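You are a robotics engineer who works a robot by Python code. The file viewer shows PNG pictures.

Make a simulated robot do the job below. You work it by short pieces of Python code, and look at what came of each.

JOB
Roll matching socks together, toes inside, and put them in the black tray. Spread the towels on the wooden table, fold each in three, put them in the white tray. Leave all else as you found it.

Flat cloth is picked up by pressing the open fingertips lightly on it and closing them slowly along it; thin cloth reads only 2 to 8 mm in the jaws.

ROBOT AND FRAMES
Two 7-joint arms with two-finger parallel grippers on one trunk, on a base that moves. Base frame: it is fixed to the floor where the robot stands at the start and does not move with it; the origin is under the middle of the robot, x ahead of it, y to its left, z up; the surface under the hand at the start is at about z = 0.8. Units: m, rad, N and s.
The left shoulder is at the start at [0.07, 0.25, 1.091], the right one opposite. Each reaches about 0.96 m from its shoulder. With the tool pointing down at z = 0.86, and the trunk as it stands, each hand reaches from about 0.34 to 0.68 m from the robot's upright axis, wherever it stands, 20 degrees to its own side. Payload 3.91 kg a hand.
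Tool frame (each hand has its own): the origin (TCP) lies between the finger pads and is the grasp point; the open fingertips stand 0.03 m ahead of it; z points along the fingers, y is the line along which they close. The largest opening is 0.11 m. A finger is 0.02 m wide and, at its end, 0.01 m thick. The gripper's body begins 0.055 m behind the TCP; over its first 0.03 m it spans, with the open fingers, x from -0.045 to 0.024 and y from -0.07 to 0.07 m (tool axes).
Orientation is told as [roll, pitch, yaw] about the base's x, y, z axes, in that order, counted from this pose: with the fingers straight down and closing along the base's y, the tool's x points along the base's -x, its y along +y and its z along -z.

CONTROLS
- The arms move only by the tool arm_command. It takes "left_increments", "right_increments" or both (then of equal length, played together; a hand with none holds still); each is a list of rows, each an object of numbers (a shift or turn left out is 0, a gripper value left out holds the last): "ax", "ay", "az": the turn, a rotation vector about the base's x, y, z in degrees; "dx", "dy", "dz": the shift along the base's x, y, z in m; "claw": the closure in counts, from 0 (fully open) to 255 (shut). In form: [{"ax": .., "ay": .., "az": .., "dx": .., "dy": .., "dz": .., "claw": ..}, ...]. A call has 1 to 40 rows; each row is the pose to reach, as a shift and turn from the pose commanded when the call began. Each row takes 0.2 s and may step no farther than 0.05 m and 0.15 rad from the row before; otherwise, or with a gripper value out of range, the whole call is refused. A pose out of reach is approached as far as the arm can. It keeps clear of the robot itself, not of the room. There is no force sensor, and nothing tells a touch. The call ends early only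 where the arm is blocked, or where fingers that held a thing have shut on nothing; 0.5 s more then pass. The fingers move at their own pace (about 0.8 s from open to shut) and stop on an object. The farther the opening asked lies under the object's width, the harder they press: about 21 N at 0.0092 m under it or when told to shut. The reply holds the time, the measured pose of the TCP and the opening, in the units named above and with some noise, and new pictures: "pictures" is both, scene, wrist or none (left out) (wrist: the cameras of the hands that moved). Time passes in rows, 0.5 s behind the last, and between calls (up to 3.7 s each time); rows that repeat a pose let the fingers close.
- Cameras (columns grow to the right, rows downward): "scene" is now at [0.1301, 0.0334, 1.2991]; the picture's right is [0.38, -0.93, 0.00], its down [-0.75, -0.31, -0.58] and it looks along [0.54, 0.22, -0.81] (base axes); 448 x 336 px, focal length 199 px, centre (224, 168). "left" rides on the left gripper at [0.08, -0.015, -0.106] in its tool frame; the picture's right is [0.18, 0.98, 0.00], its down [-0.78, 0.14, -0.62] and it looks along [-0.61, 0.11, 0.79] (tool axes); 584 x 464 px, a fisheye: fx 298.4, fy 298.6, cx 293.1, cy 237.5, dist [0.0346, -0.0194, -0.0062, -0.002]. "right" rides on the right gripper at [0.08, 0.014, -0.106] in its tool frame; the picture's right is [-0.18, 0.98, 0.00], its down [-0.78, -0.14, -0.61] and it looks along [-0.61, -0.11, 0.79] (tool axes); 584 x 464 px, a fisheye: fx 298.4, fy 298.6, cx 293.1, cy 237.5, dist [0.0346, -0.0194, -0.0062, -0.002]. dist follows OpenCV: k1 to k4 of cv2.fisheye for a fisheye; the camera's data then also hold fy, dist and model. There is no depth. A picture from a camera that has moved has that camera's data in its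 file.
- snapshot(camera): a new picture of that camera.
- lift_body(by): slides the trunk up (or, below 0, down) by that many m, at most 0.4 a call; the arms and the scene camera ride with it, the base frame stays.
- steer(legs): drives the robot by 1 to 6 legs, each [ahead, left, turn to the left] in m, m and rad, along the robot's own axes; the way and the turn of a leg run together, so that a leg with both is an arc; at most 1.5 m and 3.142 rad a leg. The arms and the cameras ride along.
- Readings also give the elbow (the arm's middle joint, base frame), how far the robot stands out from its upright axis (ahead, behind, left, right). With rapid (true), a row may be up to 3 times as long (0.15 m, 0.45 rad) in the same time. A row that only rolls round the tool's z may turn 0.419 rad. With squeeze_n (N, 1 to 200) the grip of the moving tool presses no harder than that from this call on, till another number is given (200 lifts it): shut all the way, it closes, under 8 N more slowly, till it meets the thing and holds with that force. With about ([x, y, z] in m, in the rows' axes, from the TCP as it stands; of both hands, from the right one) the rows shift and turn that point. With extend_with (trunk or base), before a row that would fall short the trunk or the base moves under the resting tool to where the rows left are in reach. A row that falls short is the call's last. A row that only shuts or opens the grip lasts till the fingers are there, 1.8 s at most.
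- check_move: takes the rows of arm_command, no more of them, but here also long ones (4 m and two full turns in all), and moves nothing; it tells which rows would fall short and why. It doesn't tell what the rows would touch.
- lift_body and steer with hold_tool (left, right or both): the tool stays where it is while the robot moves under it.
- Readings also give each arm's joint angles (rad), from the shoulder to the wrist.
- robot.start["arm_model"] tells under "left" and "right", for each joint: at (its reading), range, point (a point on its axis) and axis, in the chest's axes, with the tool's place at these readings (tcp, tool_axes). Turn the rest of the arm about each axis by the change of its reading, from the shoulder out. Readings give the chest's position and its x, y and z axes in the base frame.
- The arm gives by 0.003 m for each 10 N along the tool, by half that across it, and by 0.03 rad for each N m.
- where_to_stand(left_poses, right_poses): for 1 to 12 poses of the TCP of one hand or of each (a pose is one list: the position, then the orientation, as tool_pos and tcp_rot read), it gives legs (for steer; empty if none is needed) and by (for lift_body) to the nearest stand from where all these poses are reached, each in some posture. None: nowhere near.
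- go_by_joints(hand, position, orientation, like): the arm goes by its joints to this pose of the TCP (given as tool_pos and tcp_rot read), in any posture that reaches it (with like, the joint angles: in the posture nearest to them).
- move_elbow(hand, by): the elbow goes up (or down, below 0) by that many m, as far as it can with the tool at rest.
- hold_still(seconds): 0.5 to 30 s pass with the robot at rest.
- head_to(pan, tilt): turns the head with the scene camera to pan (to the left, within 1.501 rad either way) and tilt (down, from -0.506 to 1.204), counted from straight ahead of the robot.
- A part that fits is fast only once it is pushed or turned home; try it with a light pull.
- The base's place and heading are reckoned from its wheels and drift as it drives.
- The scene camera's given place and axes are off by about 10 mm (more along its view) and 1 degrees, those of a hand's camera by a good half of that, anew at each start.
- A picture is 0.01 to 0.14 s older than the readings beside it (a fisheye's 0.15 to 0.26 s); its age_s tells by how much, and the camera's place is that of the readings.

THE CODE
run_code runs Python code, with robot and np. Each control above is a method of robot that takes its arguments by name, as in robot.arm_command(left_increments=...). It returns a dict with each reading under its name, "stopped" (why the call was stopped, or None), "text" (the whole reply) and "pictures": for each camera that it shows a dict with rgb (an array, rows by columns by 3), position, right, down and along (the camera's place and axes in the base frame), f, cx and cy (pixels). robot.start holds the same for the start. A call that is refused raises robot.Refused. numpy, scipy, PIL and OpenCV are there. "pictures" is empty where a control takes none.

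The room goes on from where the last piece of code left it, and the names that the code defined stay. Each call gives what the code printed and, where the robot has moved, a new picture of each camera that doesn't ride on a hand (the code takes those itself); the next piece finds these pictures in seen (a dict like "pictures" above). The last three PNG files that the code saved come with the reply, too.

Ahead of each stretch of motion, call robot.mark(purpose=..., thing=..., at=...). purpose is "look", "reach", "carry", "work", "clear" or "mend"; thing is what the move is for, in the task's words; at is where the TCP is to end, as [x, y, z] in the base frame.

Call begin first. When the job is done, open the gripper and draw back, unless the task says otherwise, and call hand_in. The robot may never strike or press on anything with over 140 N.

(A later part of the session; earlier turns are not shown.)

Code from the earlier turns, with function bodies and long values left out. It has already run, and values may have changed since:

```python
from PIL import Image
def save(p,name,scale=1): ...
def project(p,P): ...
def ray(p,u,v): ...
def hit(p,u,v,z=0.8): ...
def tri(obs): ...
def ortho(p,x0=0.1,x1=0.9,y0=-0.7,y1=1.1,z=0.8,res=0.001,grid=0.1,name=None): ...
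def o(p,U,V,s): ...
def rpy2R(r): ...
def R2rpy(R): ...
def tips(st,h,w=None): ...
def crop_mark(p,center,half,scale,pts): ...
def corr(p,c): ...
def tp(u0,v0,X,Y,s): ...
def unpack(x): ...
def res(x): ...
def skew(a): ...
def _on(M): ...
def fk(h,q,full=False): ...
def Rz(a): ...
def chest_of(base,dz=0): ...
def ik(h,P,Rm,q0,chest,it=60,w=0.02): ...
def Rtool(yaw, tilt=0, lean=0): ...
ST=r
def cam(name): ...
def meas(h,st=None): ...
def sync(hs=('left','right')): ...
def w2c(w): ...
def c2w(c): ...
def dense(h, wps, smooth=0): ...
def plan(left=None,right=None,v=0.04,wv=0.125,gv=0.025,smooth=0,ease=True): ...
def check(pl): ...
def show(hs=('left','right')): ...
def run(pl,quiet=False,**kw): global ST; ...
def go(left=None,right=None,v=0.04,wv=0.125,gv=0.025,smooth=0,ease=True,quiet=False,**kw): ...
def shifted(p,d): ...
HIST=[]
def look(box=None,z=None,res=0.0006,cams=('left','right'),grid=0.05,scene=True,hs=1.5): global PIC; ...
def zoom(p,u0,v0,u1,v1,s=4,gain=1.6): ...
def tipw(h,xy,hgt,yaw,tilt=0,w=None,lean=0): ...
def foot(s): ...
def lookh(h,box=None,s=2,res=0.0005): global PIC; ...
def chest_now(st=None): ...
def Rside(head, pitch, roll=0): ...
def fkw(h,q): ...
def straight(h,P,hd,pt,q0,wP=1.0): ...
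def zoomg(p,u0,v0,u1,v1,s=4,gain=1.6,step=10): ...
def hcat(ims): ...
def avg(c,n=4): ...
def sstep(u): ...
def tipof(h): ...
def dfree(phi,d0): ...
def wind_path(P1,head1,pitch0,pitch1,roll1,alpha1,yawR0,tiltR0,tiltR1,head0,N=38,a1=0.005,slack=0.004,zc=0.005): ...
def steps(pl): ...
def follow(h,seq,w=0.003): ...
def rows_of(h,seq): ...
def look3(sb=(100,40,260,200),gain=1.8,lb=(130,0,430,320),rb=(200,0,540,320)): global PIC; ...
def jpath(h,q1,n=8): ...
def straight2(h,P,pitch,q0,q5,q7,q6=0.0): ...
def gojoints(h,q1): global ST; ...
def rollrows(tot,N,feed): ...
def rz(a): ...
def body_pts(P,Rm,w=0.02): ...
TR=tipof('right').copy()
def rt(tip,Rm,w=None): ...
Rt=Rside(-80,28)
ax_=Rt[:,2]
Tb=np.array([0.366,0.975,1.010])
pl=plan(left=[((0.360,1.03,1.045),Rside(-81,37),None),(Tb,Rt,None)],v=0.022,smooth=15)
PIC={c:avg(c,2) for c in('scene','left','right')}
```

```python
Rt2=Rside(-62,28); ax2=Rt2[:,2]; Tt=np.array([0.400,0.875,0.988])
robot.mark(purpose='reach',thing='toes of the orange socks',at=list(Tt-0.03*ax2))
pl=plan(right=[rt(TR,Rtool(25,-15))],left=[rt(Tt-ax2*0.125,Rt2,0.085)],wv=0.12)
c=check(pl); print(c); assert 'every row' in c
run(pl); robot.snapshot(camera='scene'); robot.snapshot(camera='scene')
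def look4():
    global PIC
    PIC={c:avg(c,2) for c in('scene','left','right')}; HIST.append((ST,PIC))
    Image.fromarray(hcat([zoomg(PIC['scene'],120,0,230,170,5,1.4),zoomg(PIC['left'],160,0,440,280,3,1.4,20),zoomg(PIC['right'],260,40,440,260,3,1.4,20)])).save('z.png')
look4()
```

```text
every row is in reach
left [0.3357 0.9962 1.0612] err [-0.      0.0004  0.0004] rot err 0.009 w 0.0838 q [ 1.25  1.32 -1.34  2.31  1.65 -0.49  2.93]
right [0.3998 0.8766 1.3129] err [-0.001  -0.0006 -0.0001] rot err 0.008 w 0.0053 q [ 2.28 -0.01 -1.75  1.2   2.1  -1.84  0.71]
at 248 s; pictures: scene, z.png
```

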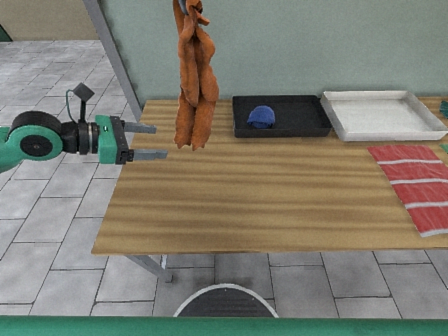

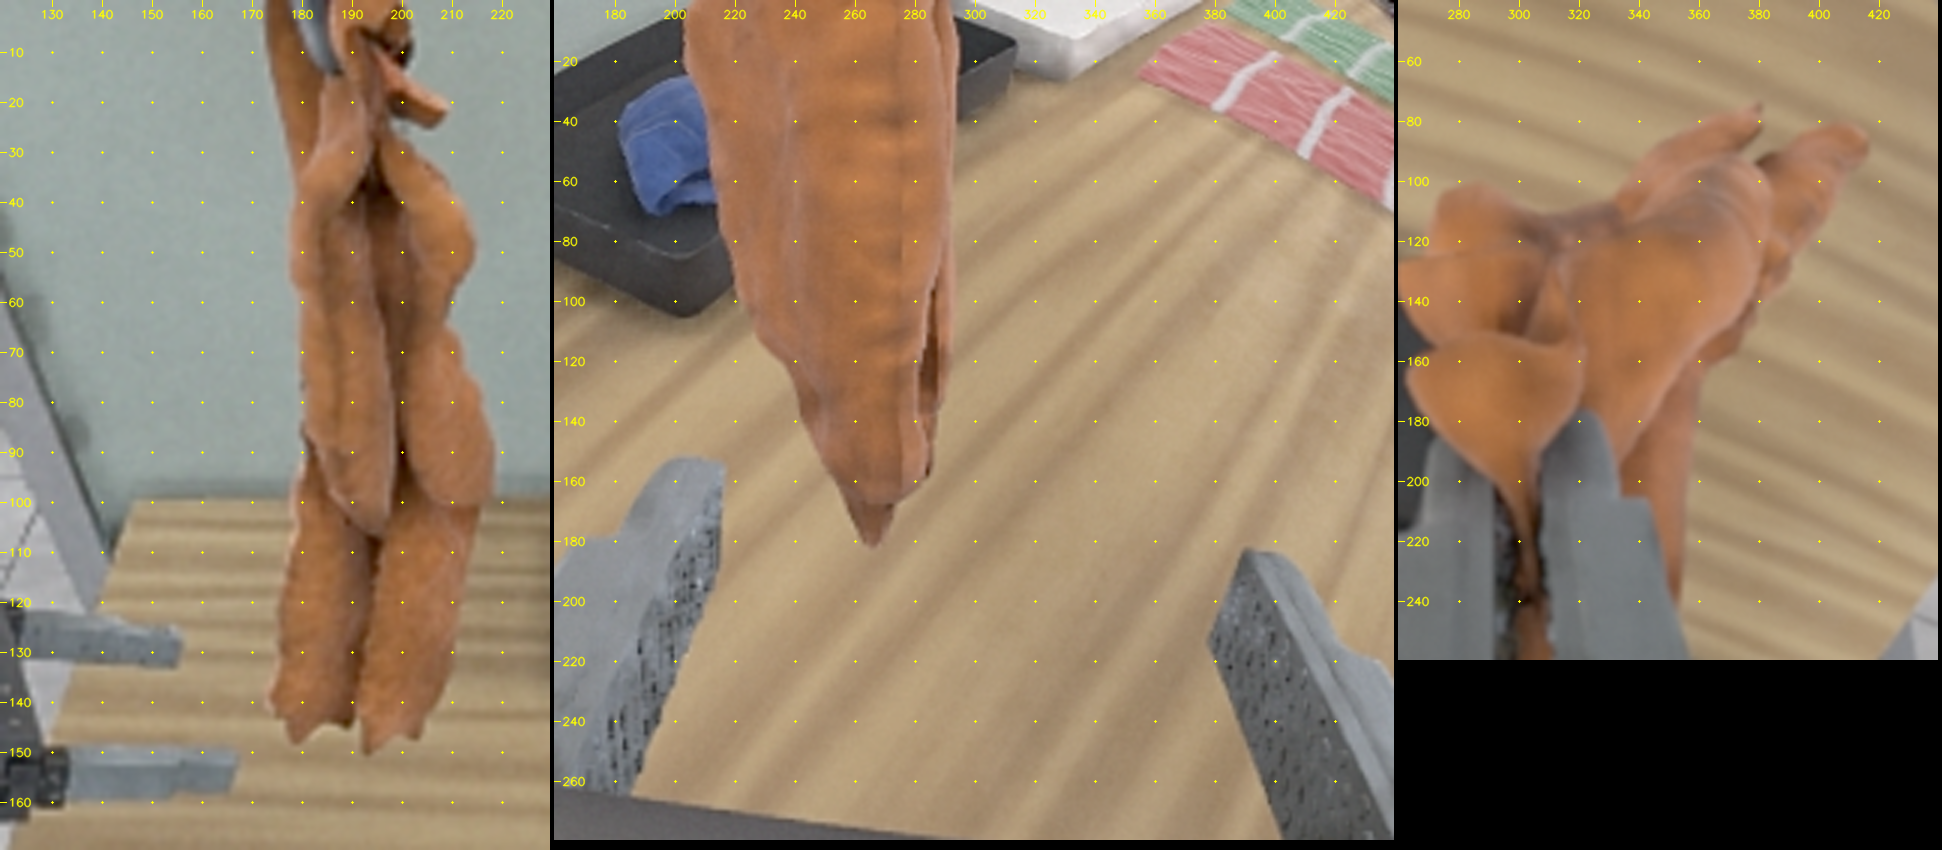

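```python
for n_,obs in[('A inner horn',[('left',266,181),('scene',178,148)]),('A inner sh',[('left',272,165),('scene',173,139)]),('A inner sh',[('left',272,165),('scene',173,139),('right',416,88)]),('A edge',[('left',277,60),('scene',177,110)]),('A edge',[('left',277,20),('scene',179,100)])]:
    X,e=tri([(PIC[c],u,v) for c,u,v in obs]); print(n_,X,np.round(e,4),[project(PIC[c],X).round(0) for c in('scene','right')])
```

```text
A inner horn [0.3812 0.9451 0.9818] [0.0035 0.0035] [array([179., 147.]), array([408.,  90.])]
A inner sh [0.3763 0.9523 1.0178] [0.0003 0.0003] [array([173., 139.]), array([417.,  94.])]
A inner sh [0.3734 0.9505 1.0184] [0.0036 0.0019 0.005 ] [array([173., 140.]), array([417.,  92.])]
A edge [0.398  0.9334 1.0843] [0.0076 0.0076] [array([177., 113.]), array([401., 118.])]
A edge [0.4072 0.9254 1.1039] [0.0092 0.0092] [array([179., 104.]), array([392., 128.])]
at 248 s; pictures: none, as the robot has not moved
```

```python
Ta=np.array([0.402,0.916,1.046])
robot.mark(purpose='mend',thing='foot of the orange sock',at=list(Ta-0.03*ax2))
pl=plan(left=[rt(Ta-ax2*0.05,Rt2,0.065),rt(Ta,Rt2,0.06),rt(Ta,Rt2,0.0)],v=0.03,gv=0.02,ease=False); pl['left']+=[pl['left'][-1]]
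c=check(pl); print(c); assert 'every row' in c
run(pl,squeeze_n=12); look4(); Image.open('z.png').save('z1.png')
assert 0.0012<ST['left_gripper_width']<0.0036
pl=plan(left=[rt((0.372,0.97,1.072),Rside(-66,32)),rt((0.345,0.985,1.088),Rside(-75,35)),rt((0.345,0.985,1.088),Rside(-82,35))],
        right=[rt(TR,Rtool(35,-16)),rt(TR,Rtool(75,-20)),rt(TR,Rtool(108,-25))],v=0.025,wv=0.12,smooth=8)
c=check(pl); print(c); assert 'every row' in c
run(pl); robot.snapshot(camera='scene'); look4()
```

```text
every row is in reach
left [0.3902 0.9397 1.0596] err [ 0.0006  0.0003 -0.0005] rot err 0.009 w 0.0027 q [ 2.16  0.93 -2.4   2.18  2.04 -0.02  2.78]
every row is in reach
left [0.3415 1.0101 1.1055] err [-0.0001  0.0008  0.0003] rot err 0.006 w 0.0027 q [ 2.02  1.23 -2.02  2.12  2.41 -0.74  2.21]
right [0.3908 0.8663 1.3116] err [-0.0012  0.0001  0.0004] rot err 0.010 w 0.0053 q [ 2.18  0.24 -1.52  1.6   1.79 -1.53 -0.49]
at 257 s; pictures: scene, z1.png, z.png
```

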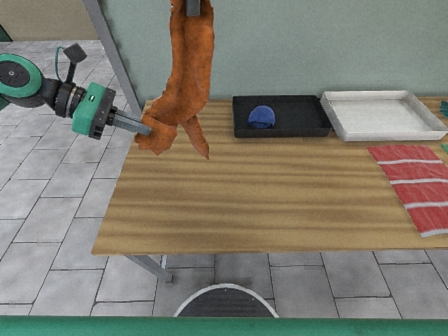

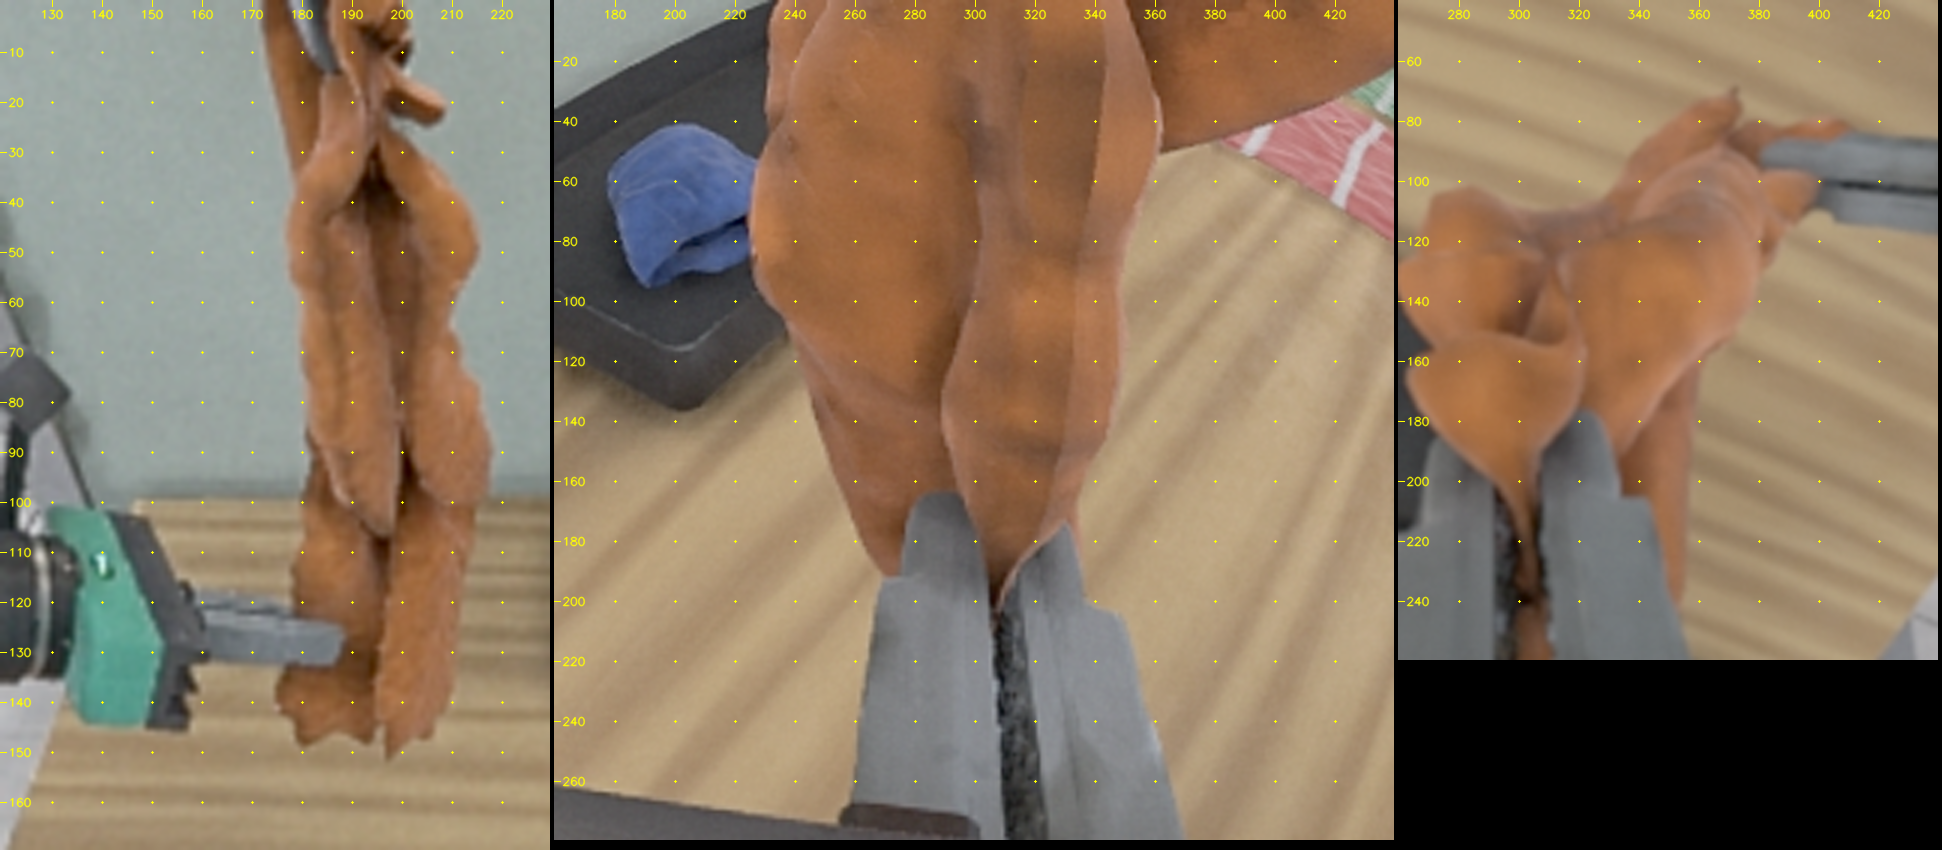

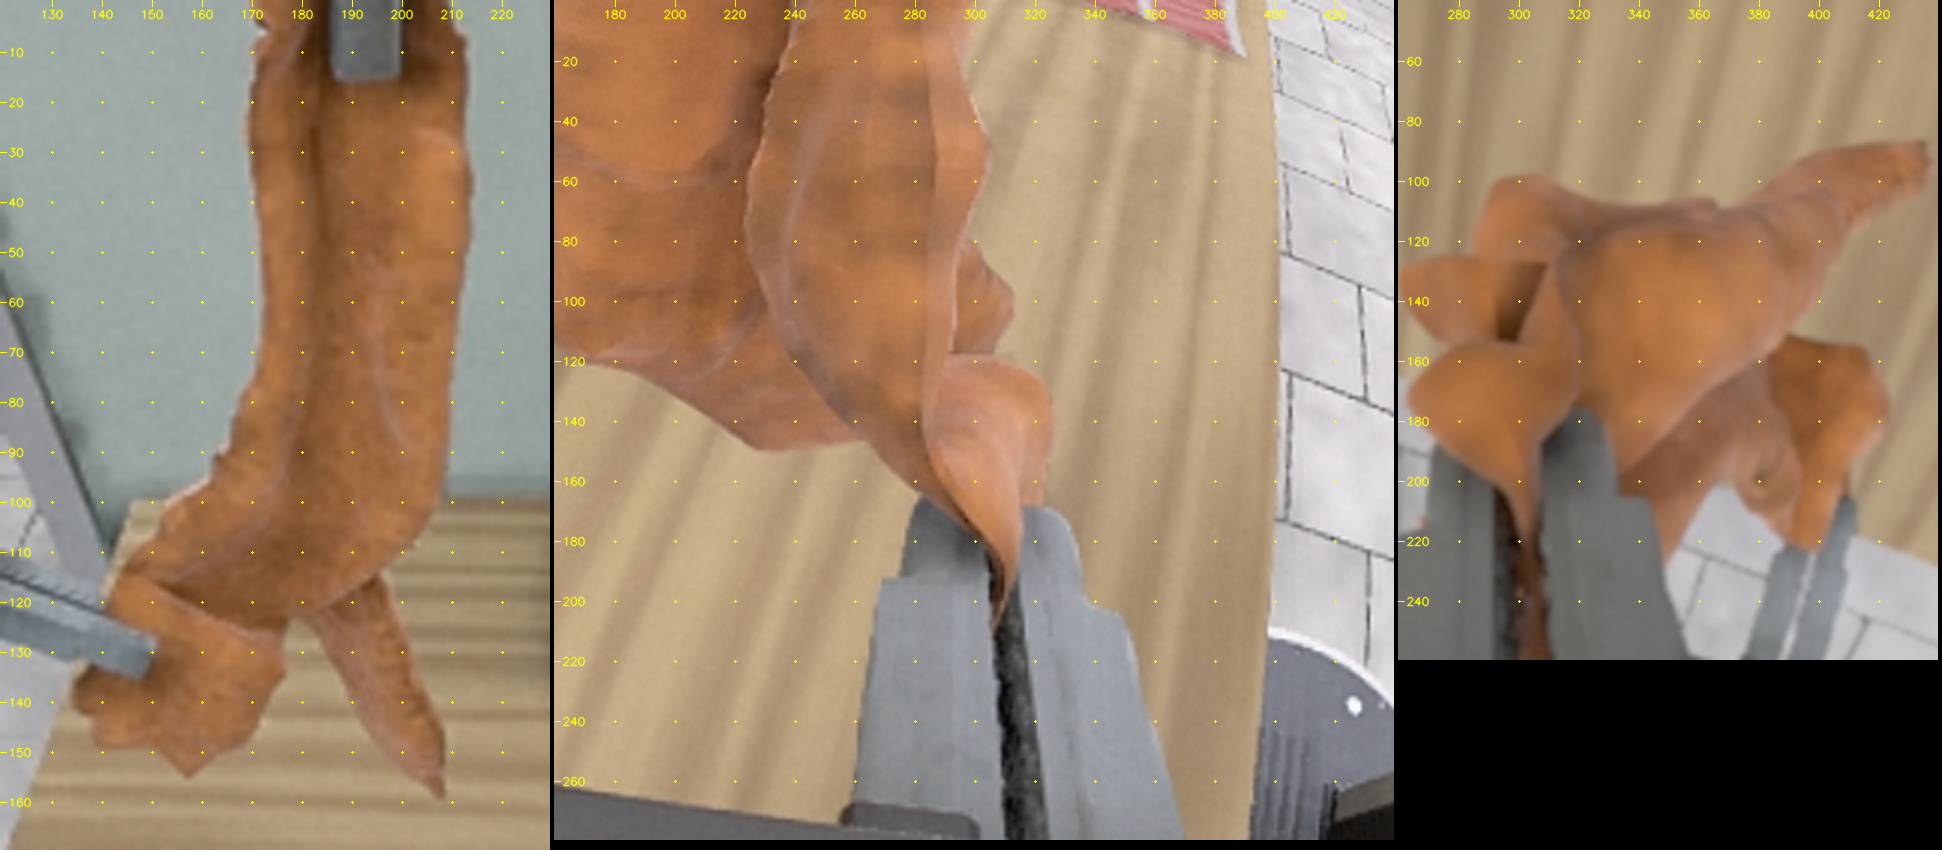

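```python
offL=np.array([-0.055,0.115,-0.178]); RLs=Rside(-82,35)
tips_=[((0.34,0.80,1.19),80,-18),((0.33,0.795,1.135),65,-15),((0.382,0.87,1.075),72,-15),((0.44,0.885,1.06),108,-20)]
robot.mark(purpose='mend',thing='orange socks',at=[0.43,0.88,1.09])
pl=plan(right=[rt(t,Rtool(y,k)) for t,y,k in tips_],left=[rt(np.array(t)+offL,RLs) for t,y,k in tips_],v=0.025,smooth=8)
c=check(pl); print(c); assert 'every row' in c
run(pl); look((0.2,0.55,0.72,1.05),res=0.0006)
```

```text
every row is in reach
left [0.3806 1.0243 0.8995] err [-0.001  -0.      0.0003] rot err 0.004 w 0.0027 q [ 1.48  1.11 -1.94  1.88  2.46 -0.57  1.74]
right [0.4291 0.8814 1.0889] err [-0.0011 -0.0004  0.0007] rot err 0.003 w 0.0053 q [ 1.92  0.19 -1.78  1.68  1.57 -1.26 -0.38]
at 262 s; pictures: scene, s.png, h.png, top.png
```

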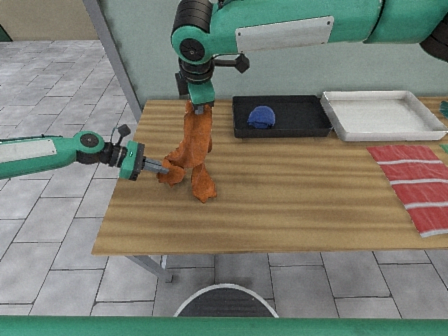

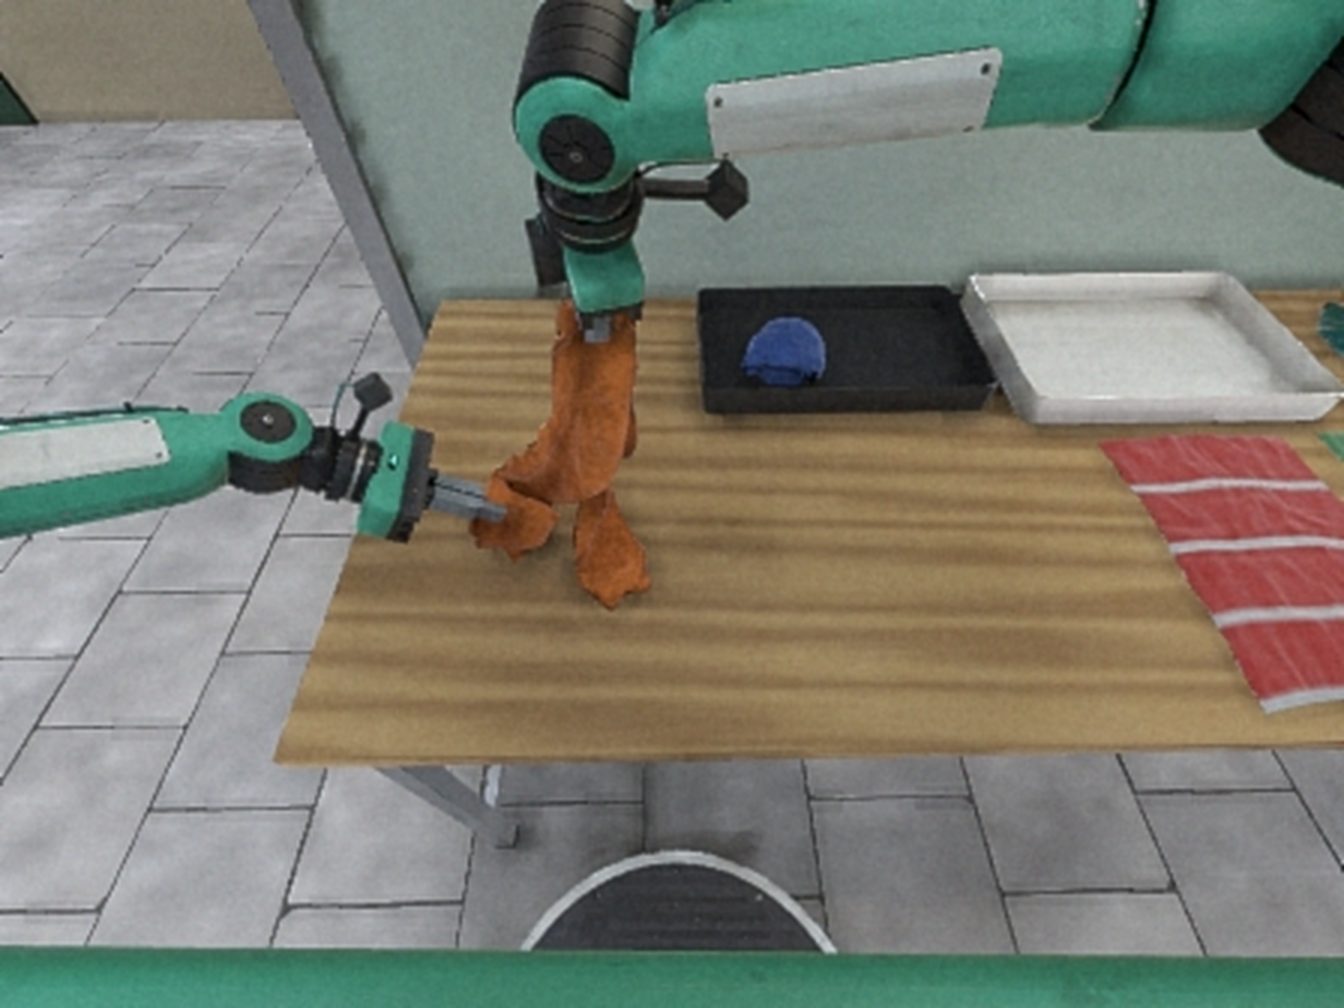

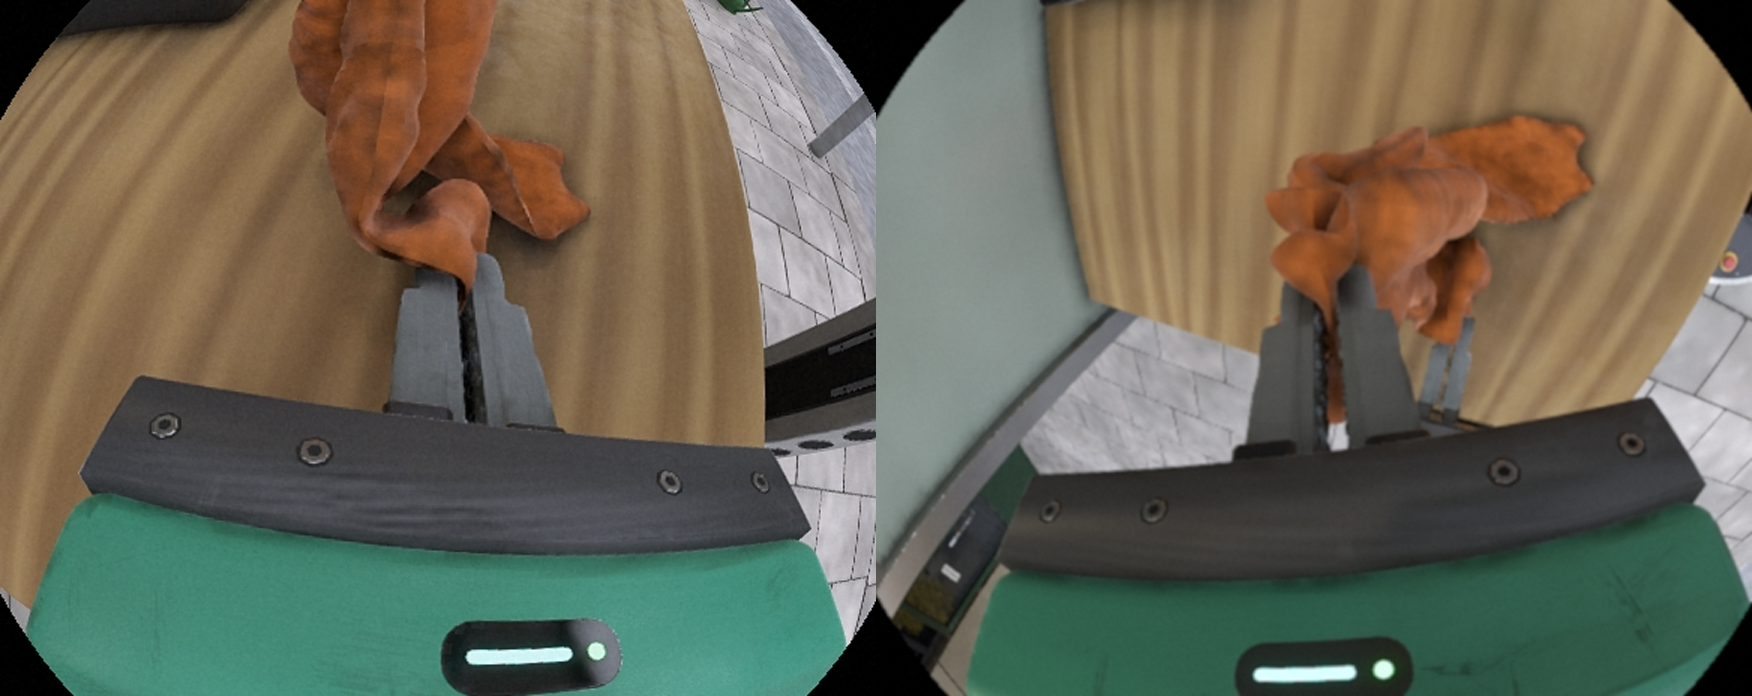

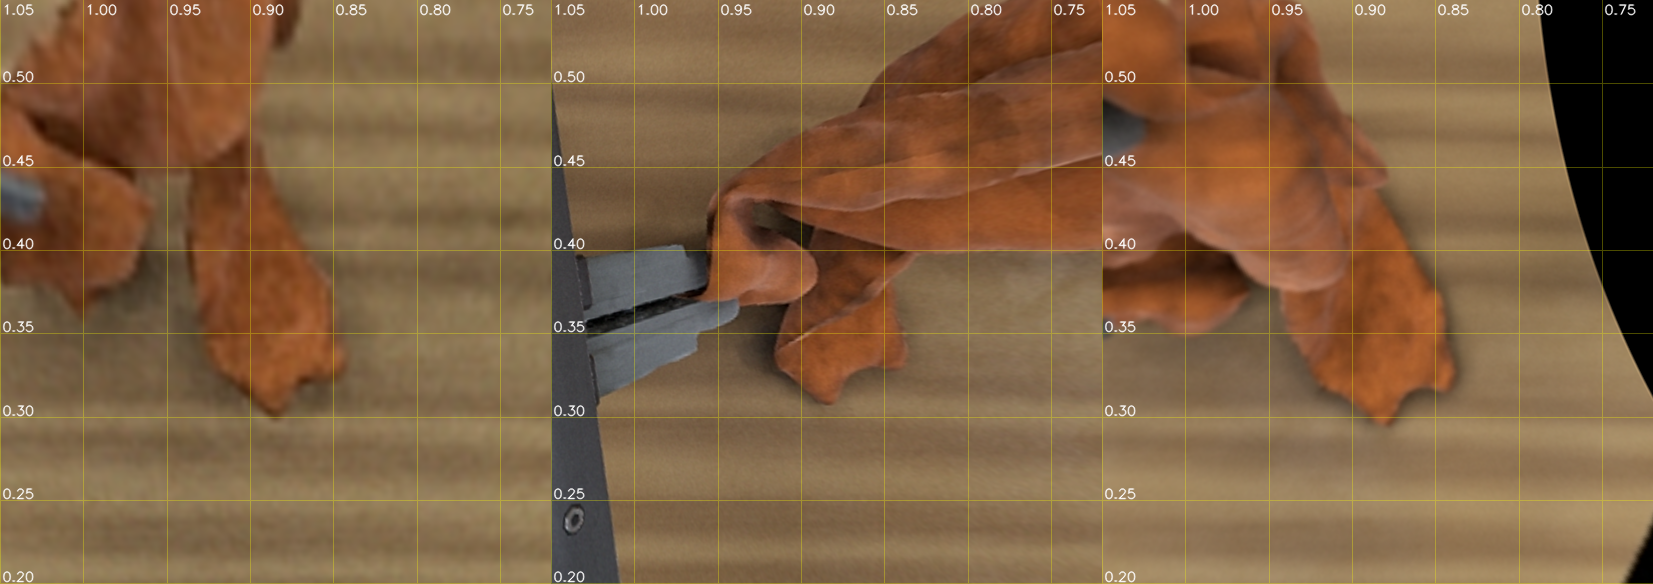

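```python
robot.mark(purpose='mend',thing='toes of the orange socks',at=[0.36,0.915,0.855])
pl=plan(left=[rt((0.335,0.90,0.895),Rside(-66,30,-10)),rt((0.334,0.875,0.866),Rside(-63,29,-18)),rt((0.366,0.892,0.842),Rside(-63,29,-25))],
        right=[(None,None,None),(None,None,None),rt((0.44,0.89,1.052),Rtool(110,-20))],v=0.02,smooth=8)
c=check(pl); print(c); assert 'every row' in c
print({k:v.round(3) for k,v in body_pts(*pl['left'][-1][:2]).items() if v[2]<0.83})
run(pl)
def look5(sb=(140,100,240,220),gain=1.4):
    global PIC
    PIC={c:avg(c,2) for c in('scene','left','right')}; HIST.append((ST,PIC))
    Image.fromarray(hcat([zoomg(PIC['scene'],*sb,6,gain),zoomg(PIC['left'],160,0,440,280,3,gain,20),zoomg(PIC['right'],340,30,500,260,3,gain,20)])).save('z.png')
look5()
```

```text
every row is in reach
{'body--0.07': array([0.356, 1.009, 0.822]), 'tip-0.01-1': array([0.375, 0.906, 0.827])}
left [0.354  0.916  0.8563] err [-0.0001  0.0006 -0.0002] rot err 0.005 w 0.0027 q [ 1.48  0.89 -2.2   2.06  2.45  0.2   2.38]
right [0.4295 0.886  1.0805] err [-0.0009 -0.0005  0.0003] rot err 0.008 w 0.0053 q [ 1.91  0.18 -1.78  1.68  1.57 -1.25 -0.41]
at 266 s; pictures: scene, z.png
```

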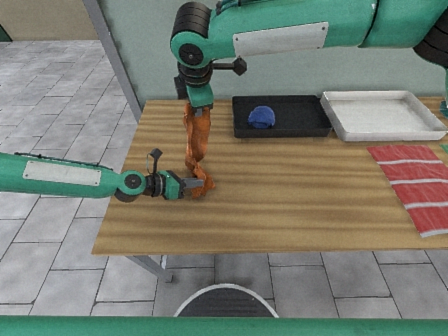

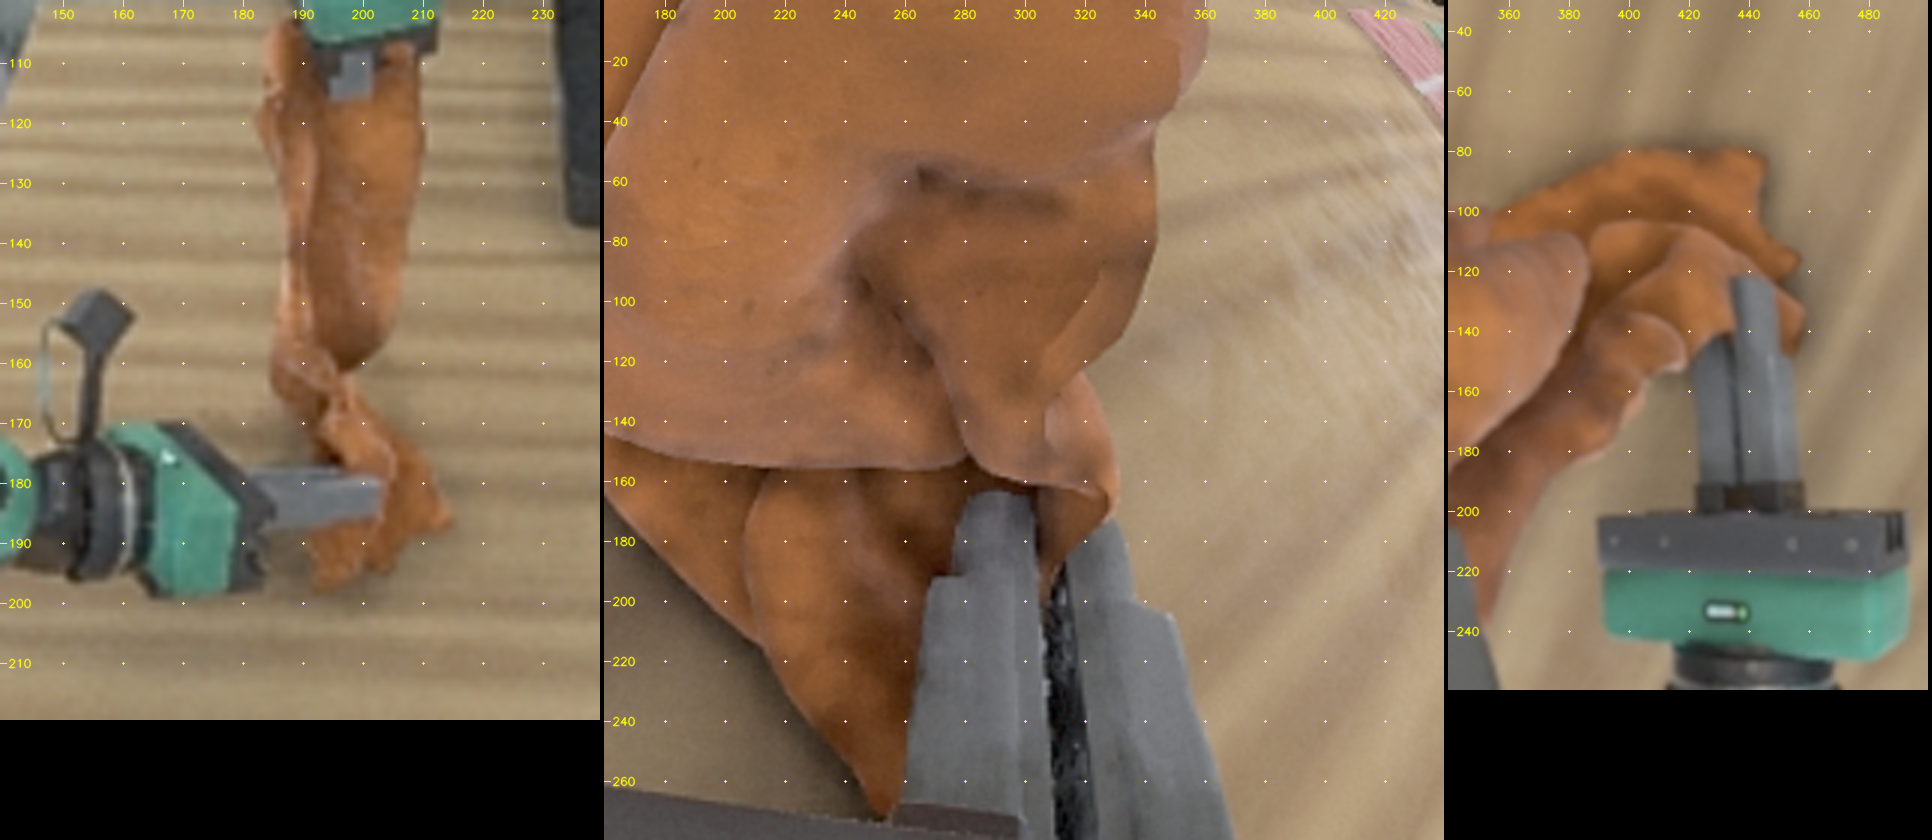

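```python
robot.mark(purpose='mend',thing='orange socks',at=[0.47,0.97,1.0])
pl=plan(right=[rt((0.465,0.945,1.025),Rtool(122,-20)),rt((0.485,0.985,0.975),Rtool(135,-20))],
        left=[rt((0.366,0.885,0.845),Rside(-63,30,-25)),rt((0.368,0.875,0.842),Rside(-63,31,-30))],v=0.02,smooth=8)
c=check(pl); print(c); assert 'every row' in c
print({k:v.round(3) for k,v in body_pts(*pl['left'][-1][:2]).items() if v[2]<0.83})
run(pl); look5((130,100,230,220))
```

```text
every row is in reach
{'body--0.07': array([0.352, 0.991, 0.822]), 'tip-0.01-1': array([0.375, 0.889, 0.826])}
left [0.3556 0.8979 0.858 ] err [-0.0007 -0.      0.0005] rot err 0.005 w 0.0027 q [ 1.57  0.8  -2.28  2.08  2.59  0.26  2.41]
right [0.4767 0.9766 1.0032] err [-0.001  -0.0011  0.    ] rot err 0.007 w 0.0053 q [ 1.72 -0.01 -1.78  1.34  1.57 -1.1  -0.98]
at 269 s; pictures: scene, z.png
```

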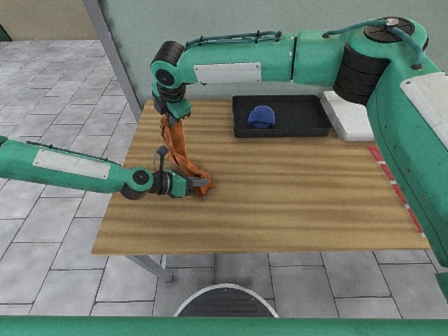

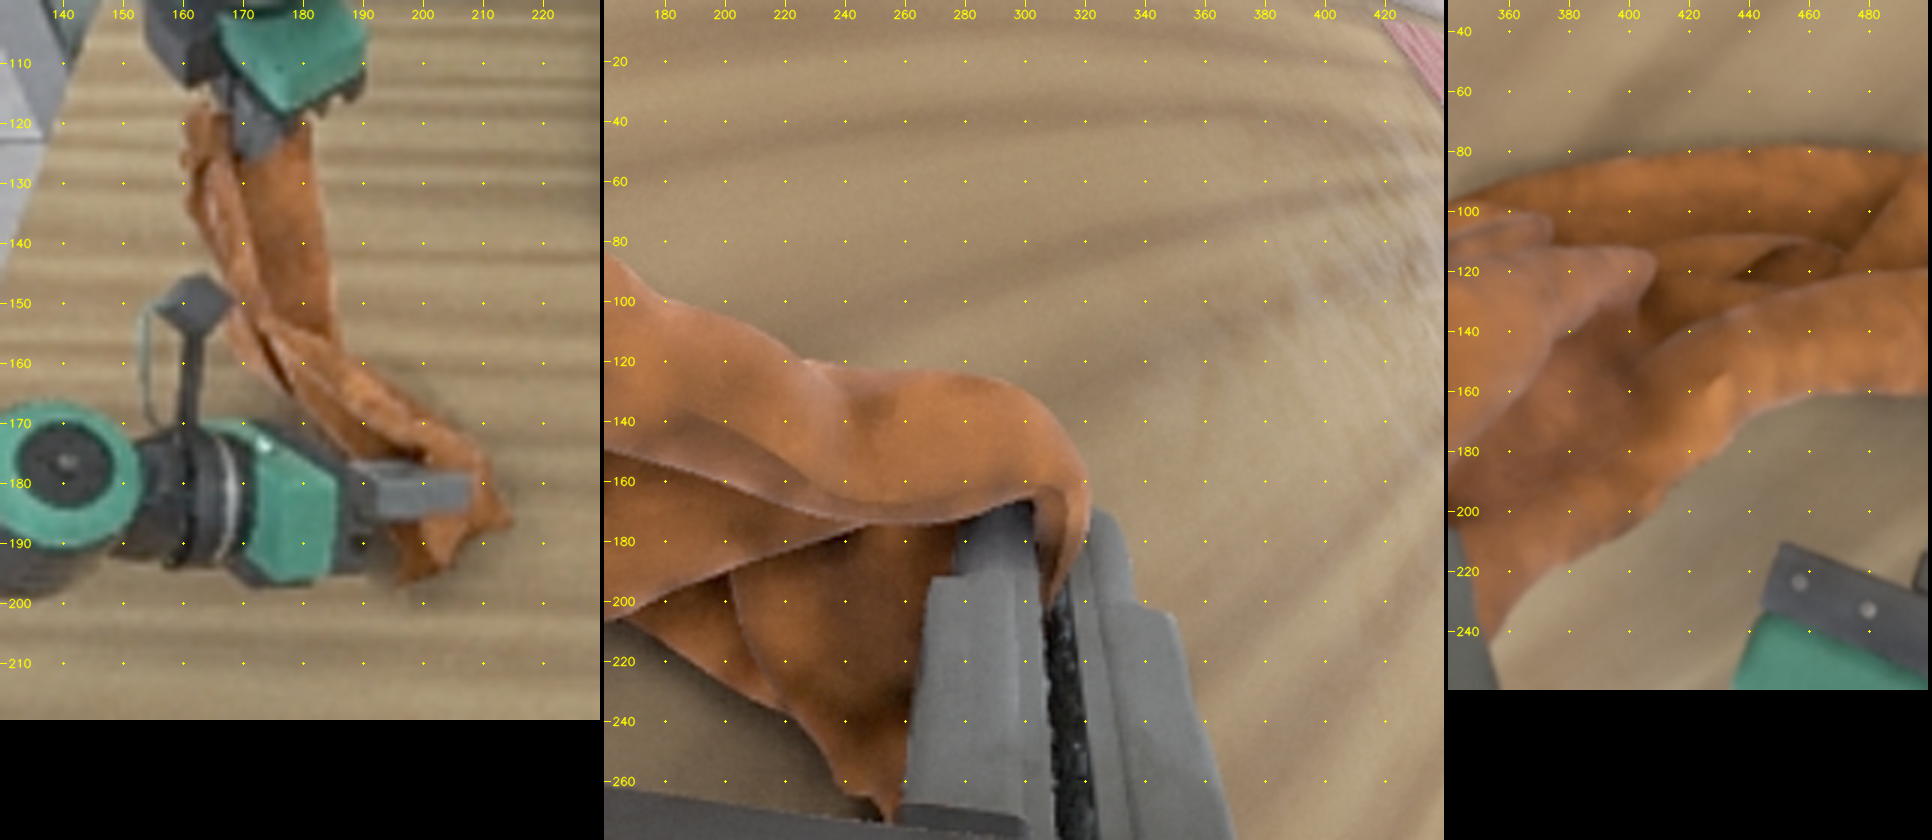

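```python
robot.mark(purpose='mend',thing='orange socks',at=[0.38,0.93,0.855])
pl=plan(left=[rt((0.372,0.84,0.90),Rside(-63,32,-40)),rt((0.385,0.778,0.935),Rside(-62,33,-55))],
        right=[rt((0.505,0.965,0.975),Rtool(140,-25)),rt((0.53,0.93,0.965),Rtool(148,-28))],v=0.025,smooth=10)
c=check(pl); print(c); assert 'every row' in c
run(pl); look((0.25,0.62,0.72,1.1),res=0.0006)
```

```text
left hand would fall short: row 7 (row 7: joint 5, 7 at its end (1 is at the shoulder); short by 0.004 m and 0.017 rad; another posture of the arm reaches the last pose; with extend_with the robot looks for a place from which the rows are in reach)
Traceback (most recent call last):
  File "code84", line 5, in <module>
    c=check(pl); print(c); assert 'every row' in c
                                  ^^^^^^^^^^^^^^^^
AssertionError
at 269 s; pictures: scene
```

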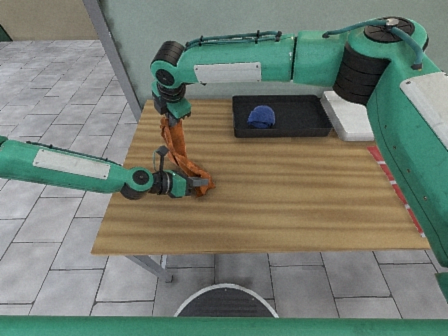

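```python
show()
PIC={c:avg(c,2) for c in('scene','left','right')}; HIST.append((ST,PIC))
Image.fromarray(hcat([zoomg(PIC['scene'],0,0,448,336,3,1.2,40)])).save('s.png')
Image.fromarray(hcat([zoomg(PIC['left'],0,0,584,464,1,1.4,40),zoomg(PIC['right'],0,0,584,464,1,1.4,40)])).save('h.png')
look5()
```

```text
left [0.3556 0.8979 0.858 ] err [-0.0007 -0.      0.0005] rot err 0.005 w 0.0027 q [ 1.57  0.8  -2.28  2.08  2.59  0.26  2.41]
right [0.4767 0.9766 1.0032] err [-0.001  -0.0011  0.    ] rot err 0.007 w 0.0053 q [ 1.72 -0.01 -1.78  1.34  1.57 -1.1  -0.98]
at 269 s; pictures: s.png, h.png, z.png
```

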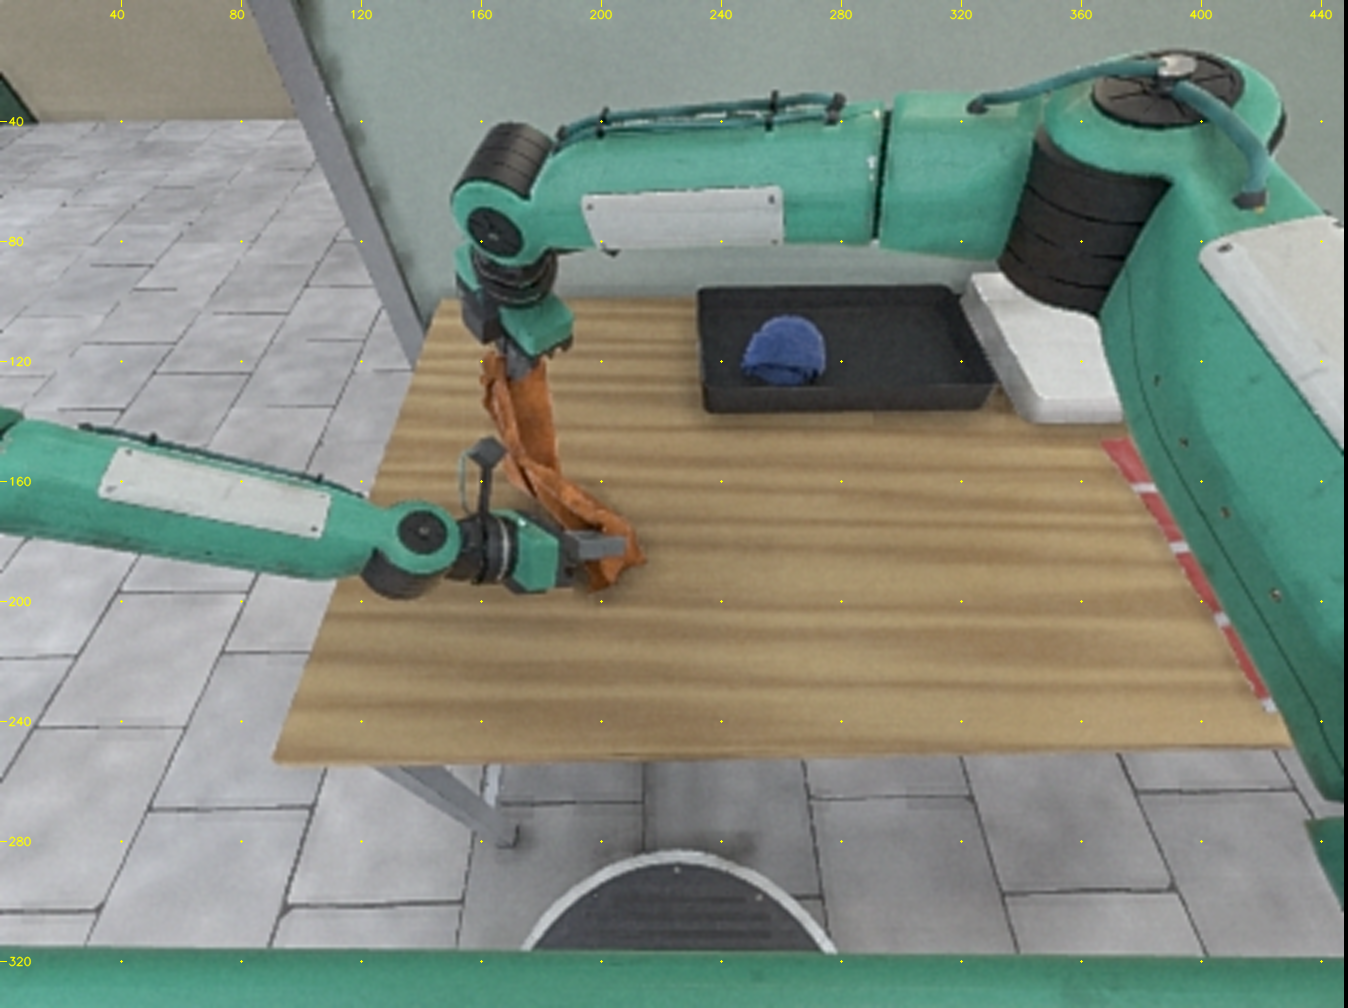

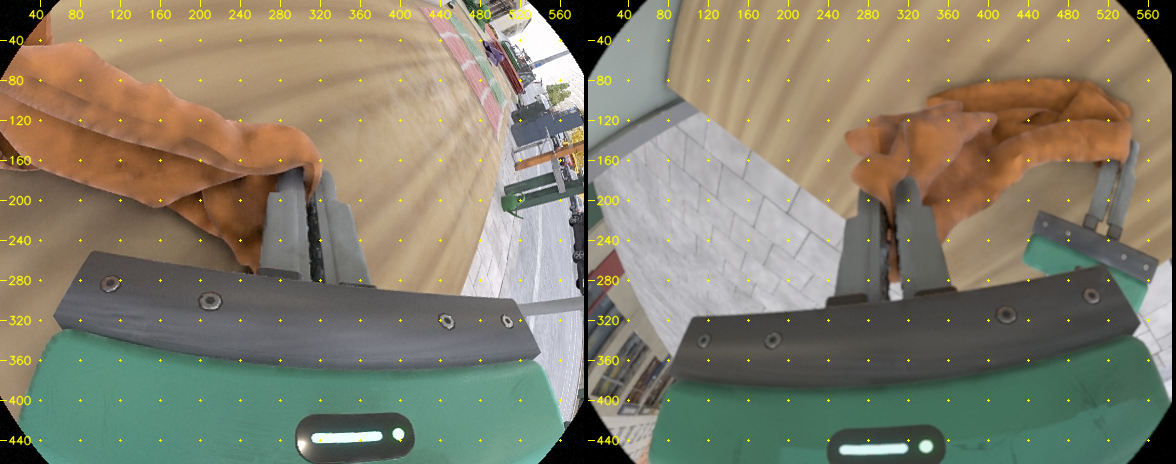

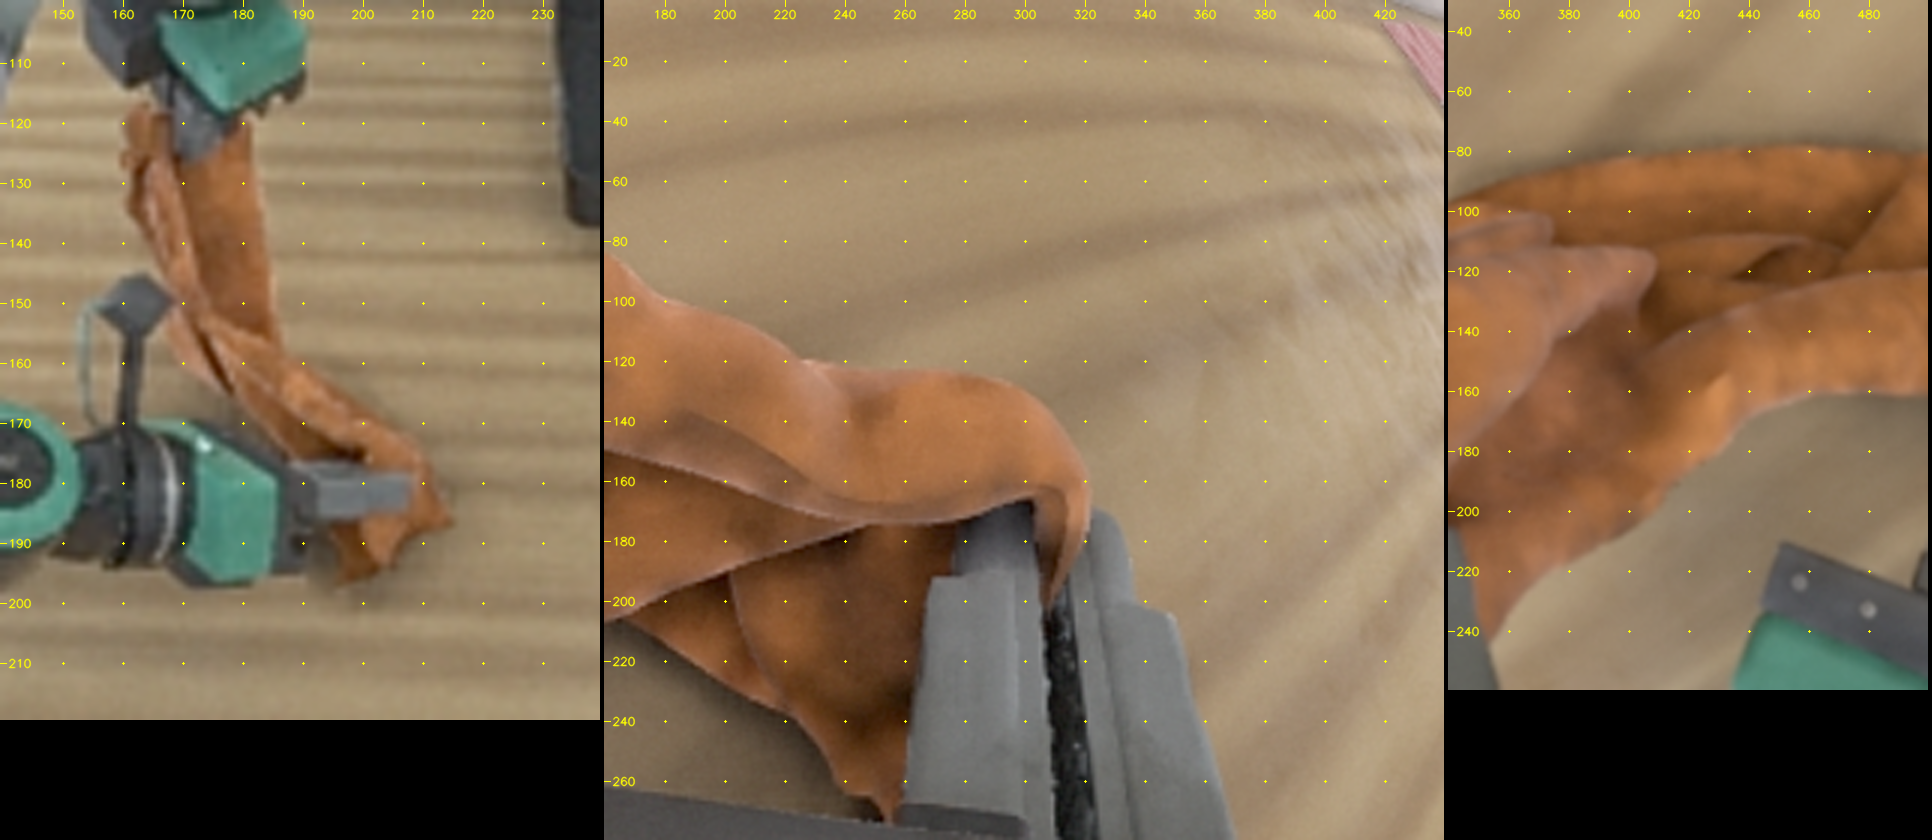

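```python
L=[rt((0.375,0.835,0.90),Rside(-63,31,-34),0.0),rt((0.385,0.778,0.935),Rside(-63,31,-38),0.0)]
Rr=[rt((0.507,0.96,0.975),Rtool(142,-24),0.0),rt((0.53,0.93,0.965),Rtool(148,-28),0.0)]
pl=plan(left=L,right=Rr,v=0.022,smooth=8)
t=check(pl); print(len(pl['left']),t)
if 'every row is in reach' in t:
    robot.mark(purpose='mend',thing='orange socks: unfold the upper sock on its mate',at=[float(x) for x in pl['left'][-1][0]])
    run(pl)
    look5()
```

```text
8 every row is in reach
left [0.3731 0.8008 0.9512] err [-0.0002 -0.0001  0.0007] rot err 0.002 w 0.0027 q [ 1.86  0.5  -2.33  2.11  2.88  0.38  2.65]
right [0.5215 0.9168 0.9916] err [-0.001  -0.0013  0.0001] rot err 0.009 w 0.0053 q [ 1.63  0.18 -1.74  1.38  1.56 -0.96 -1.36]
at 272 s; pictures: scene, z.png
```

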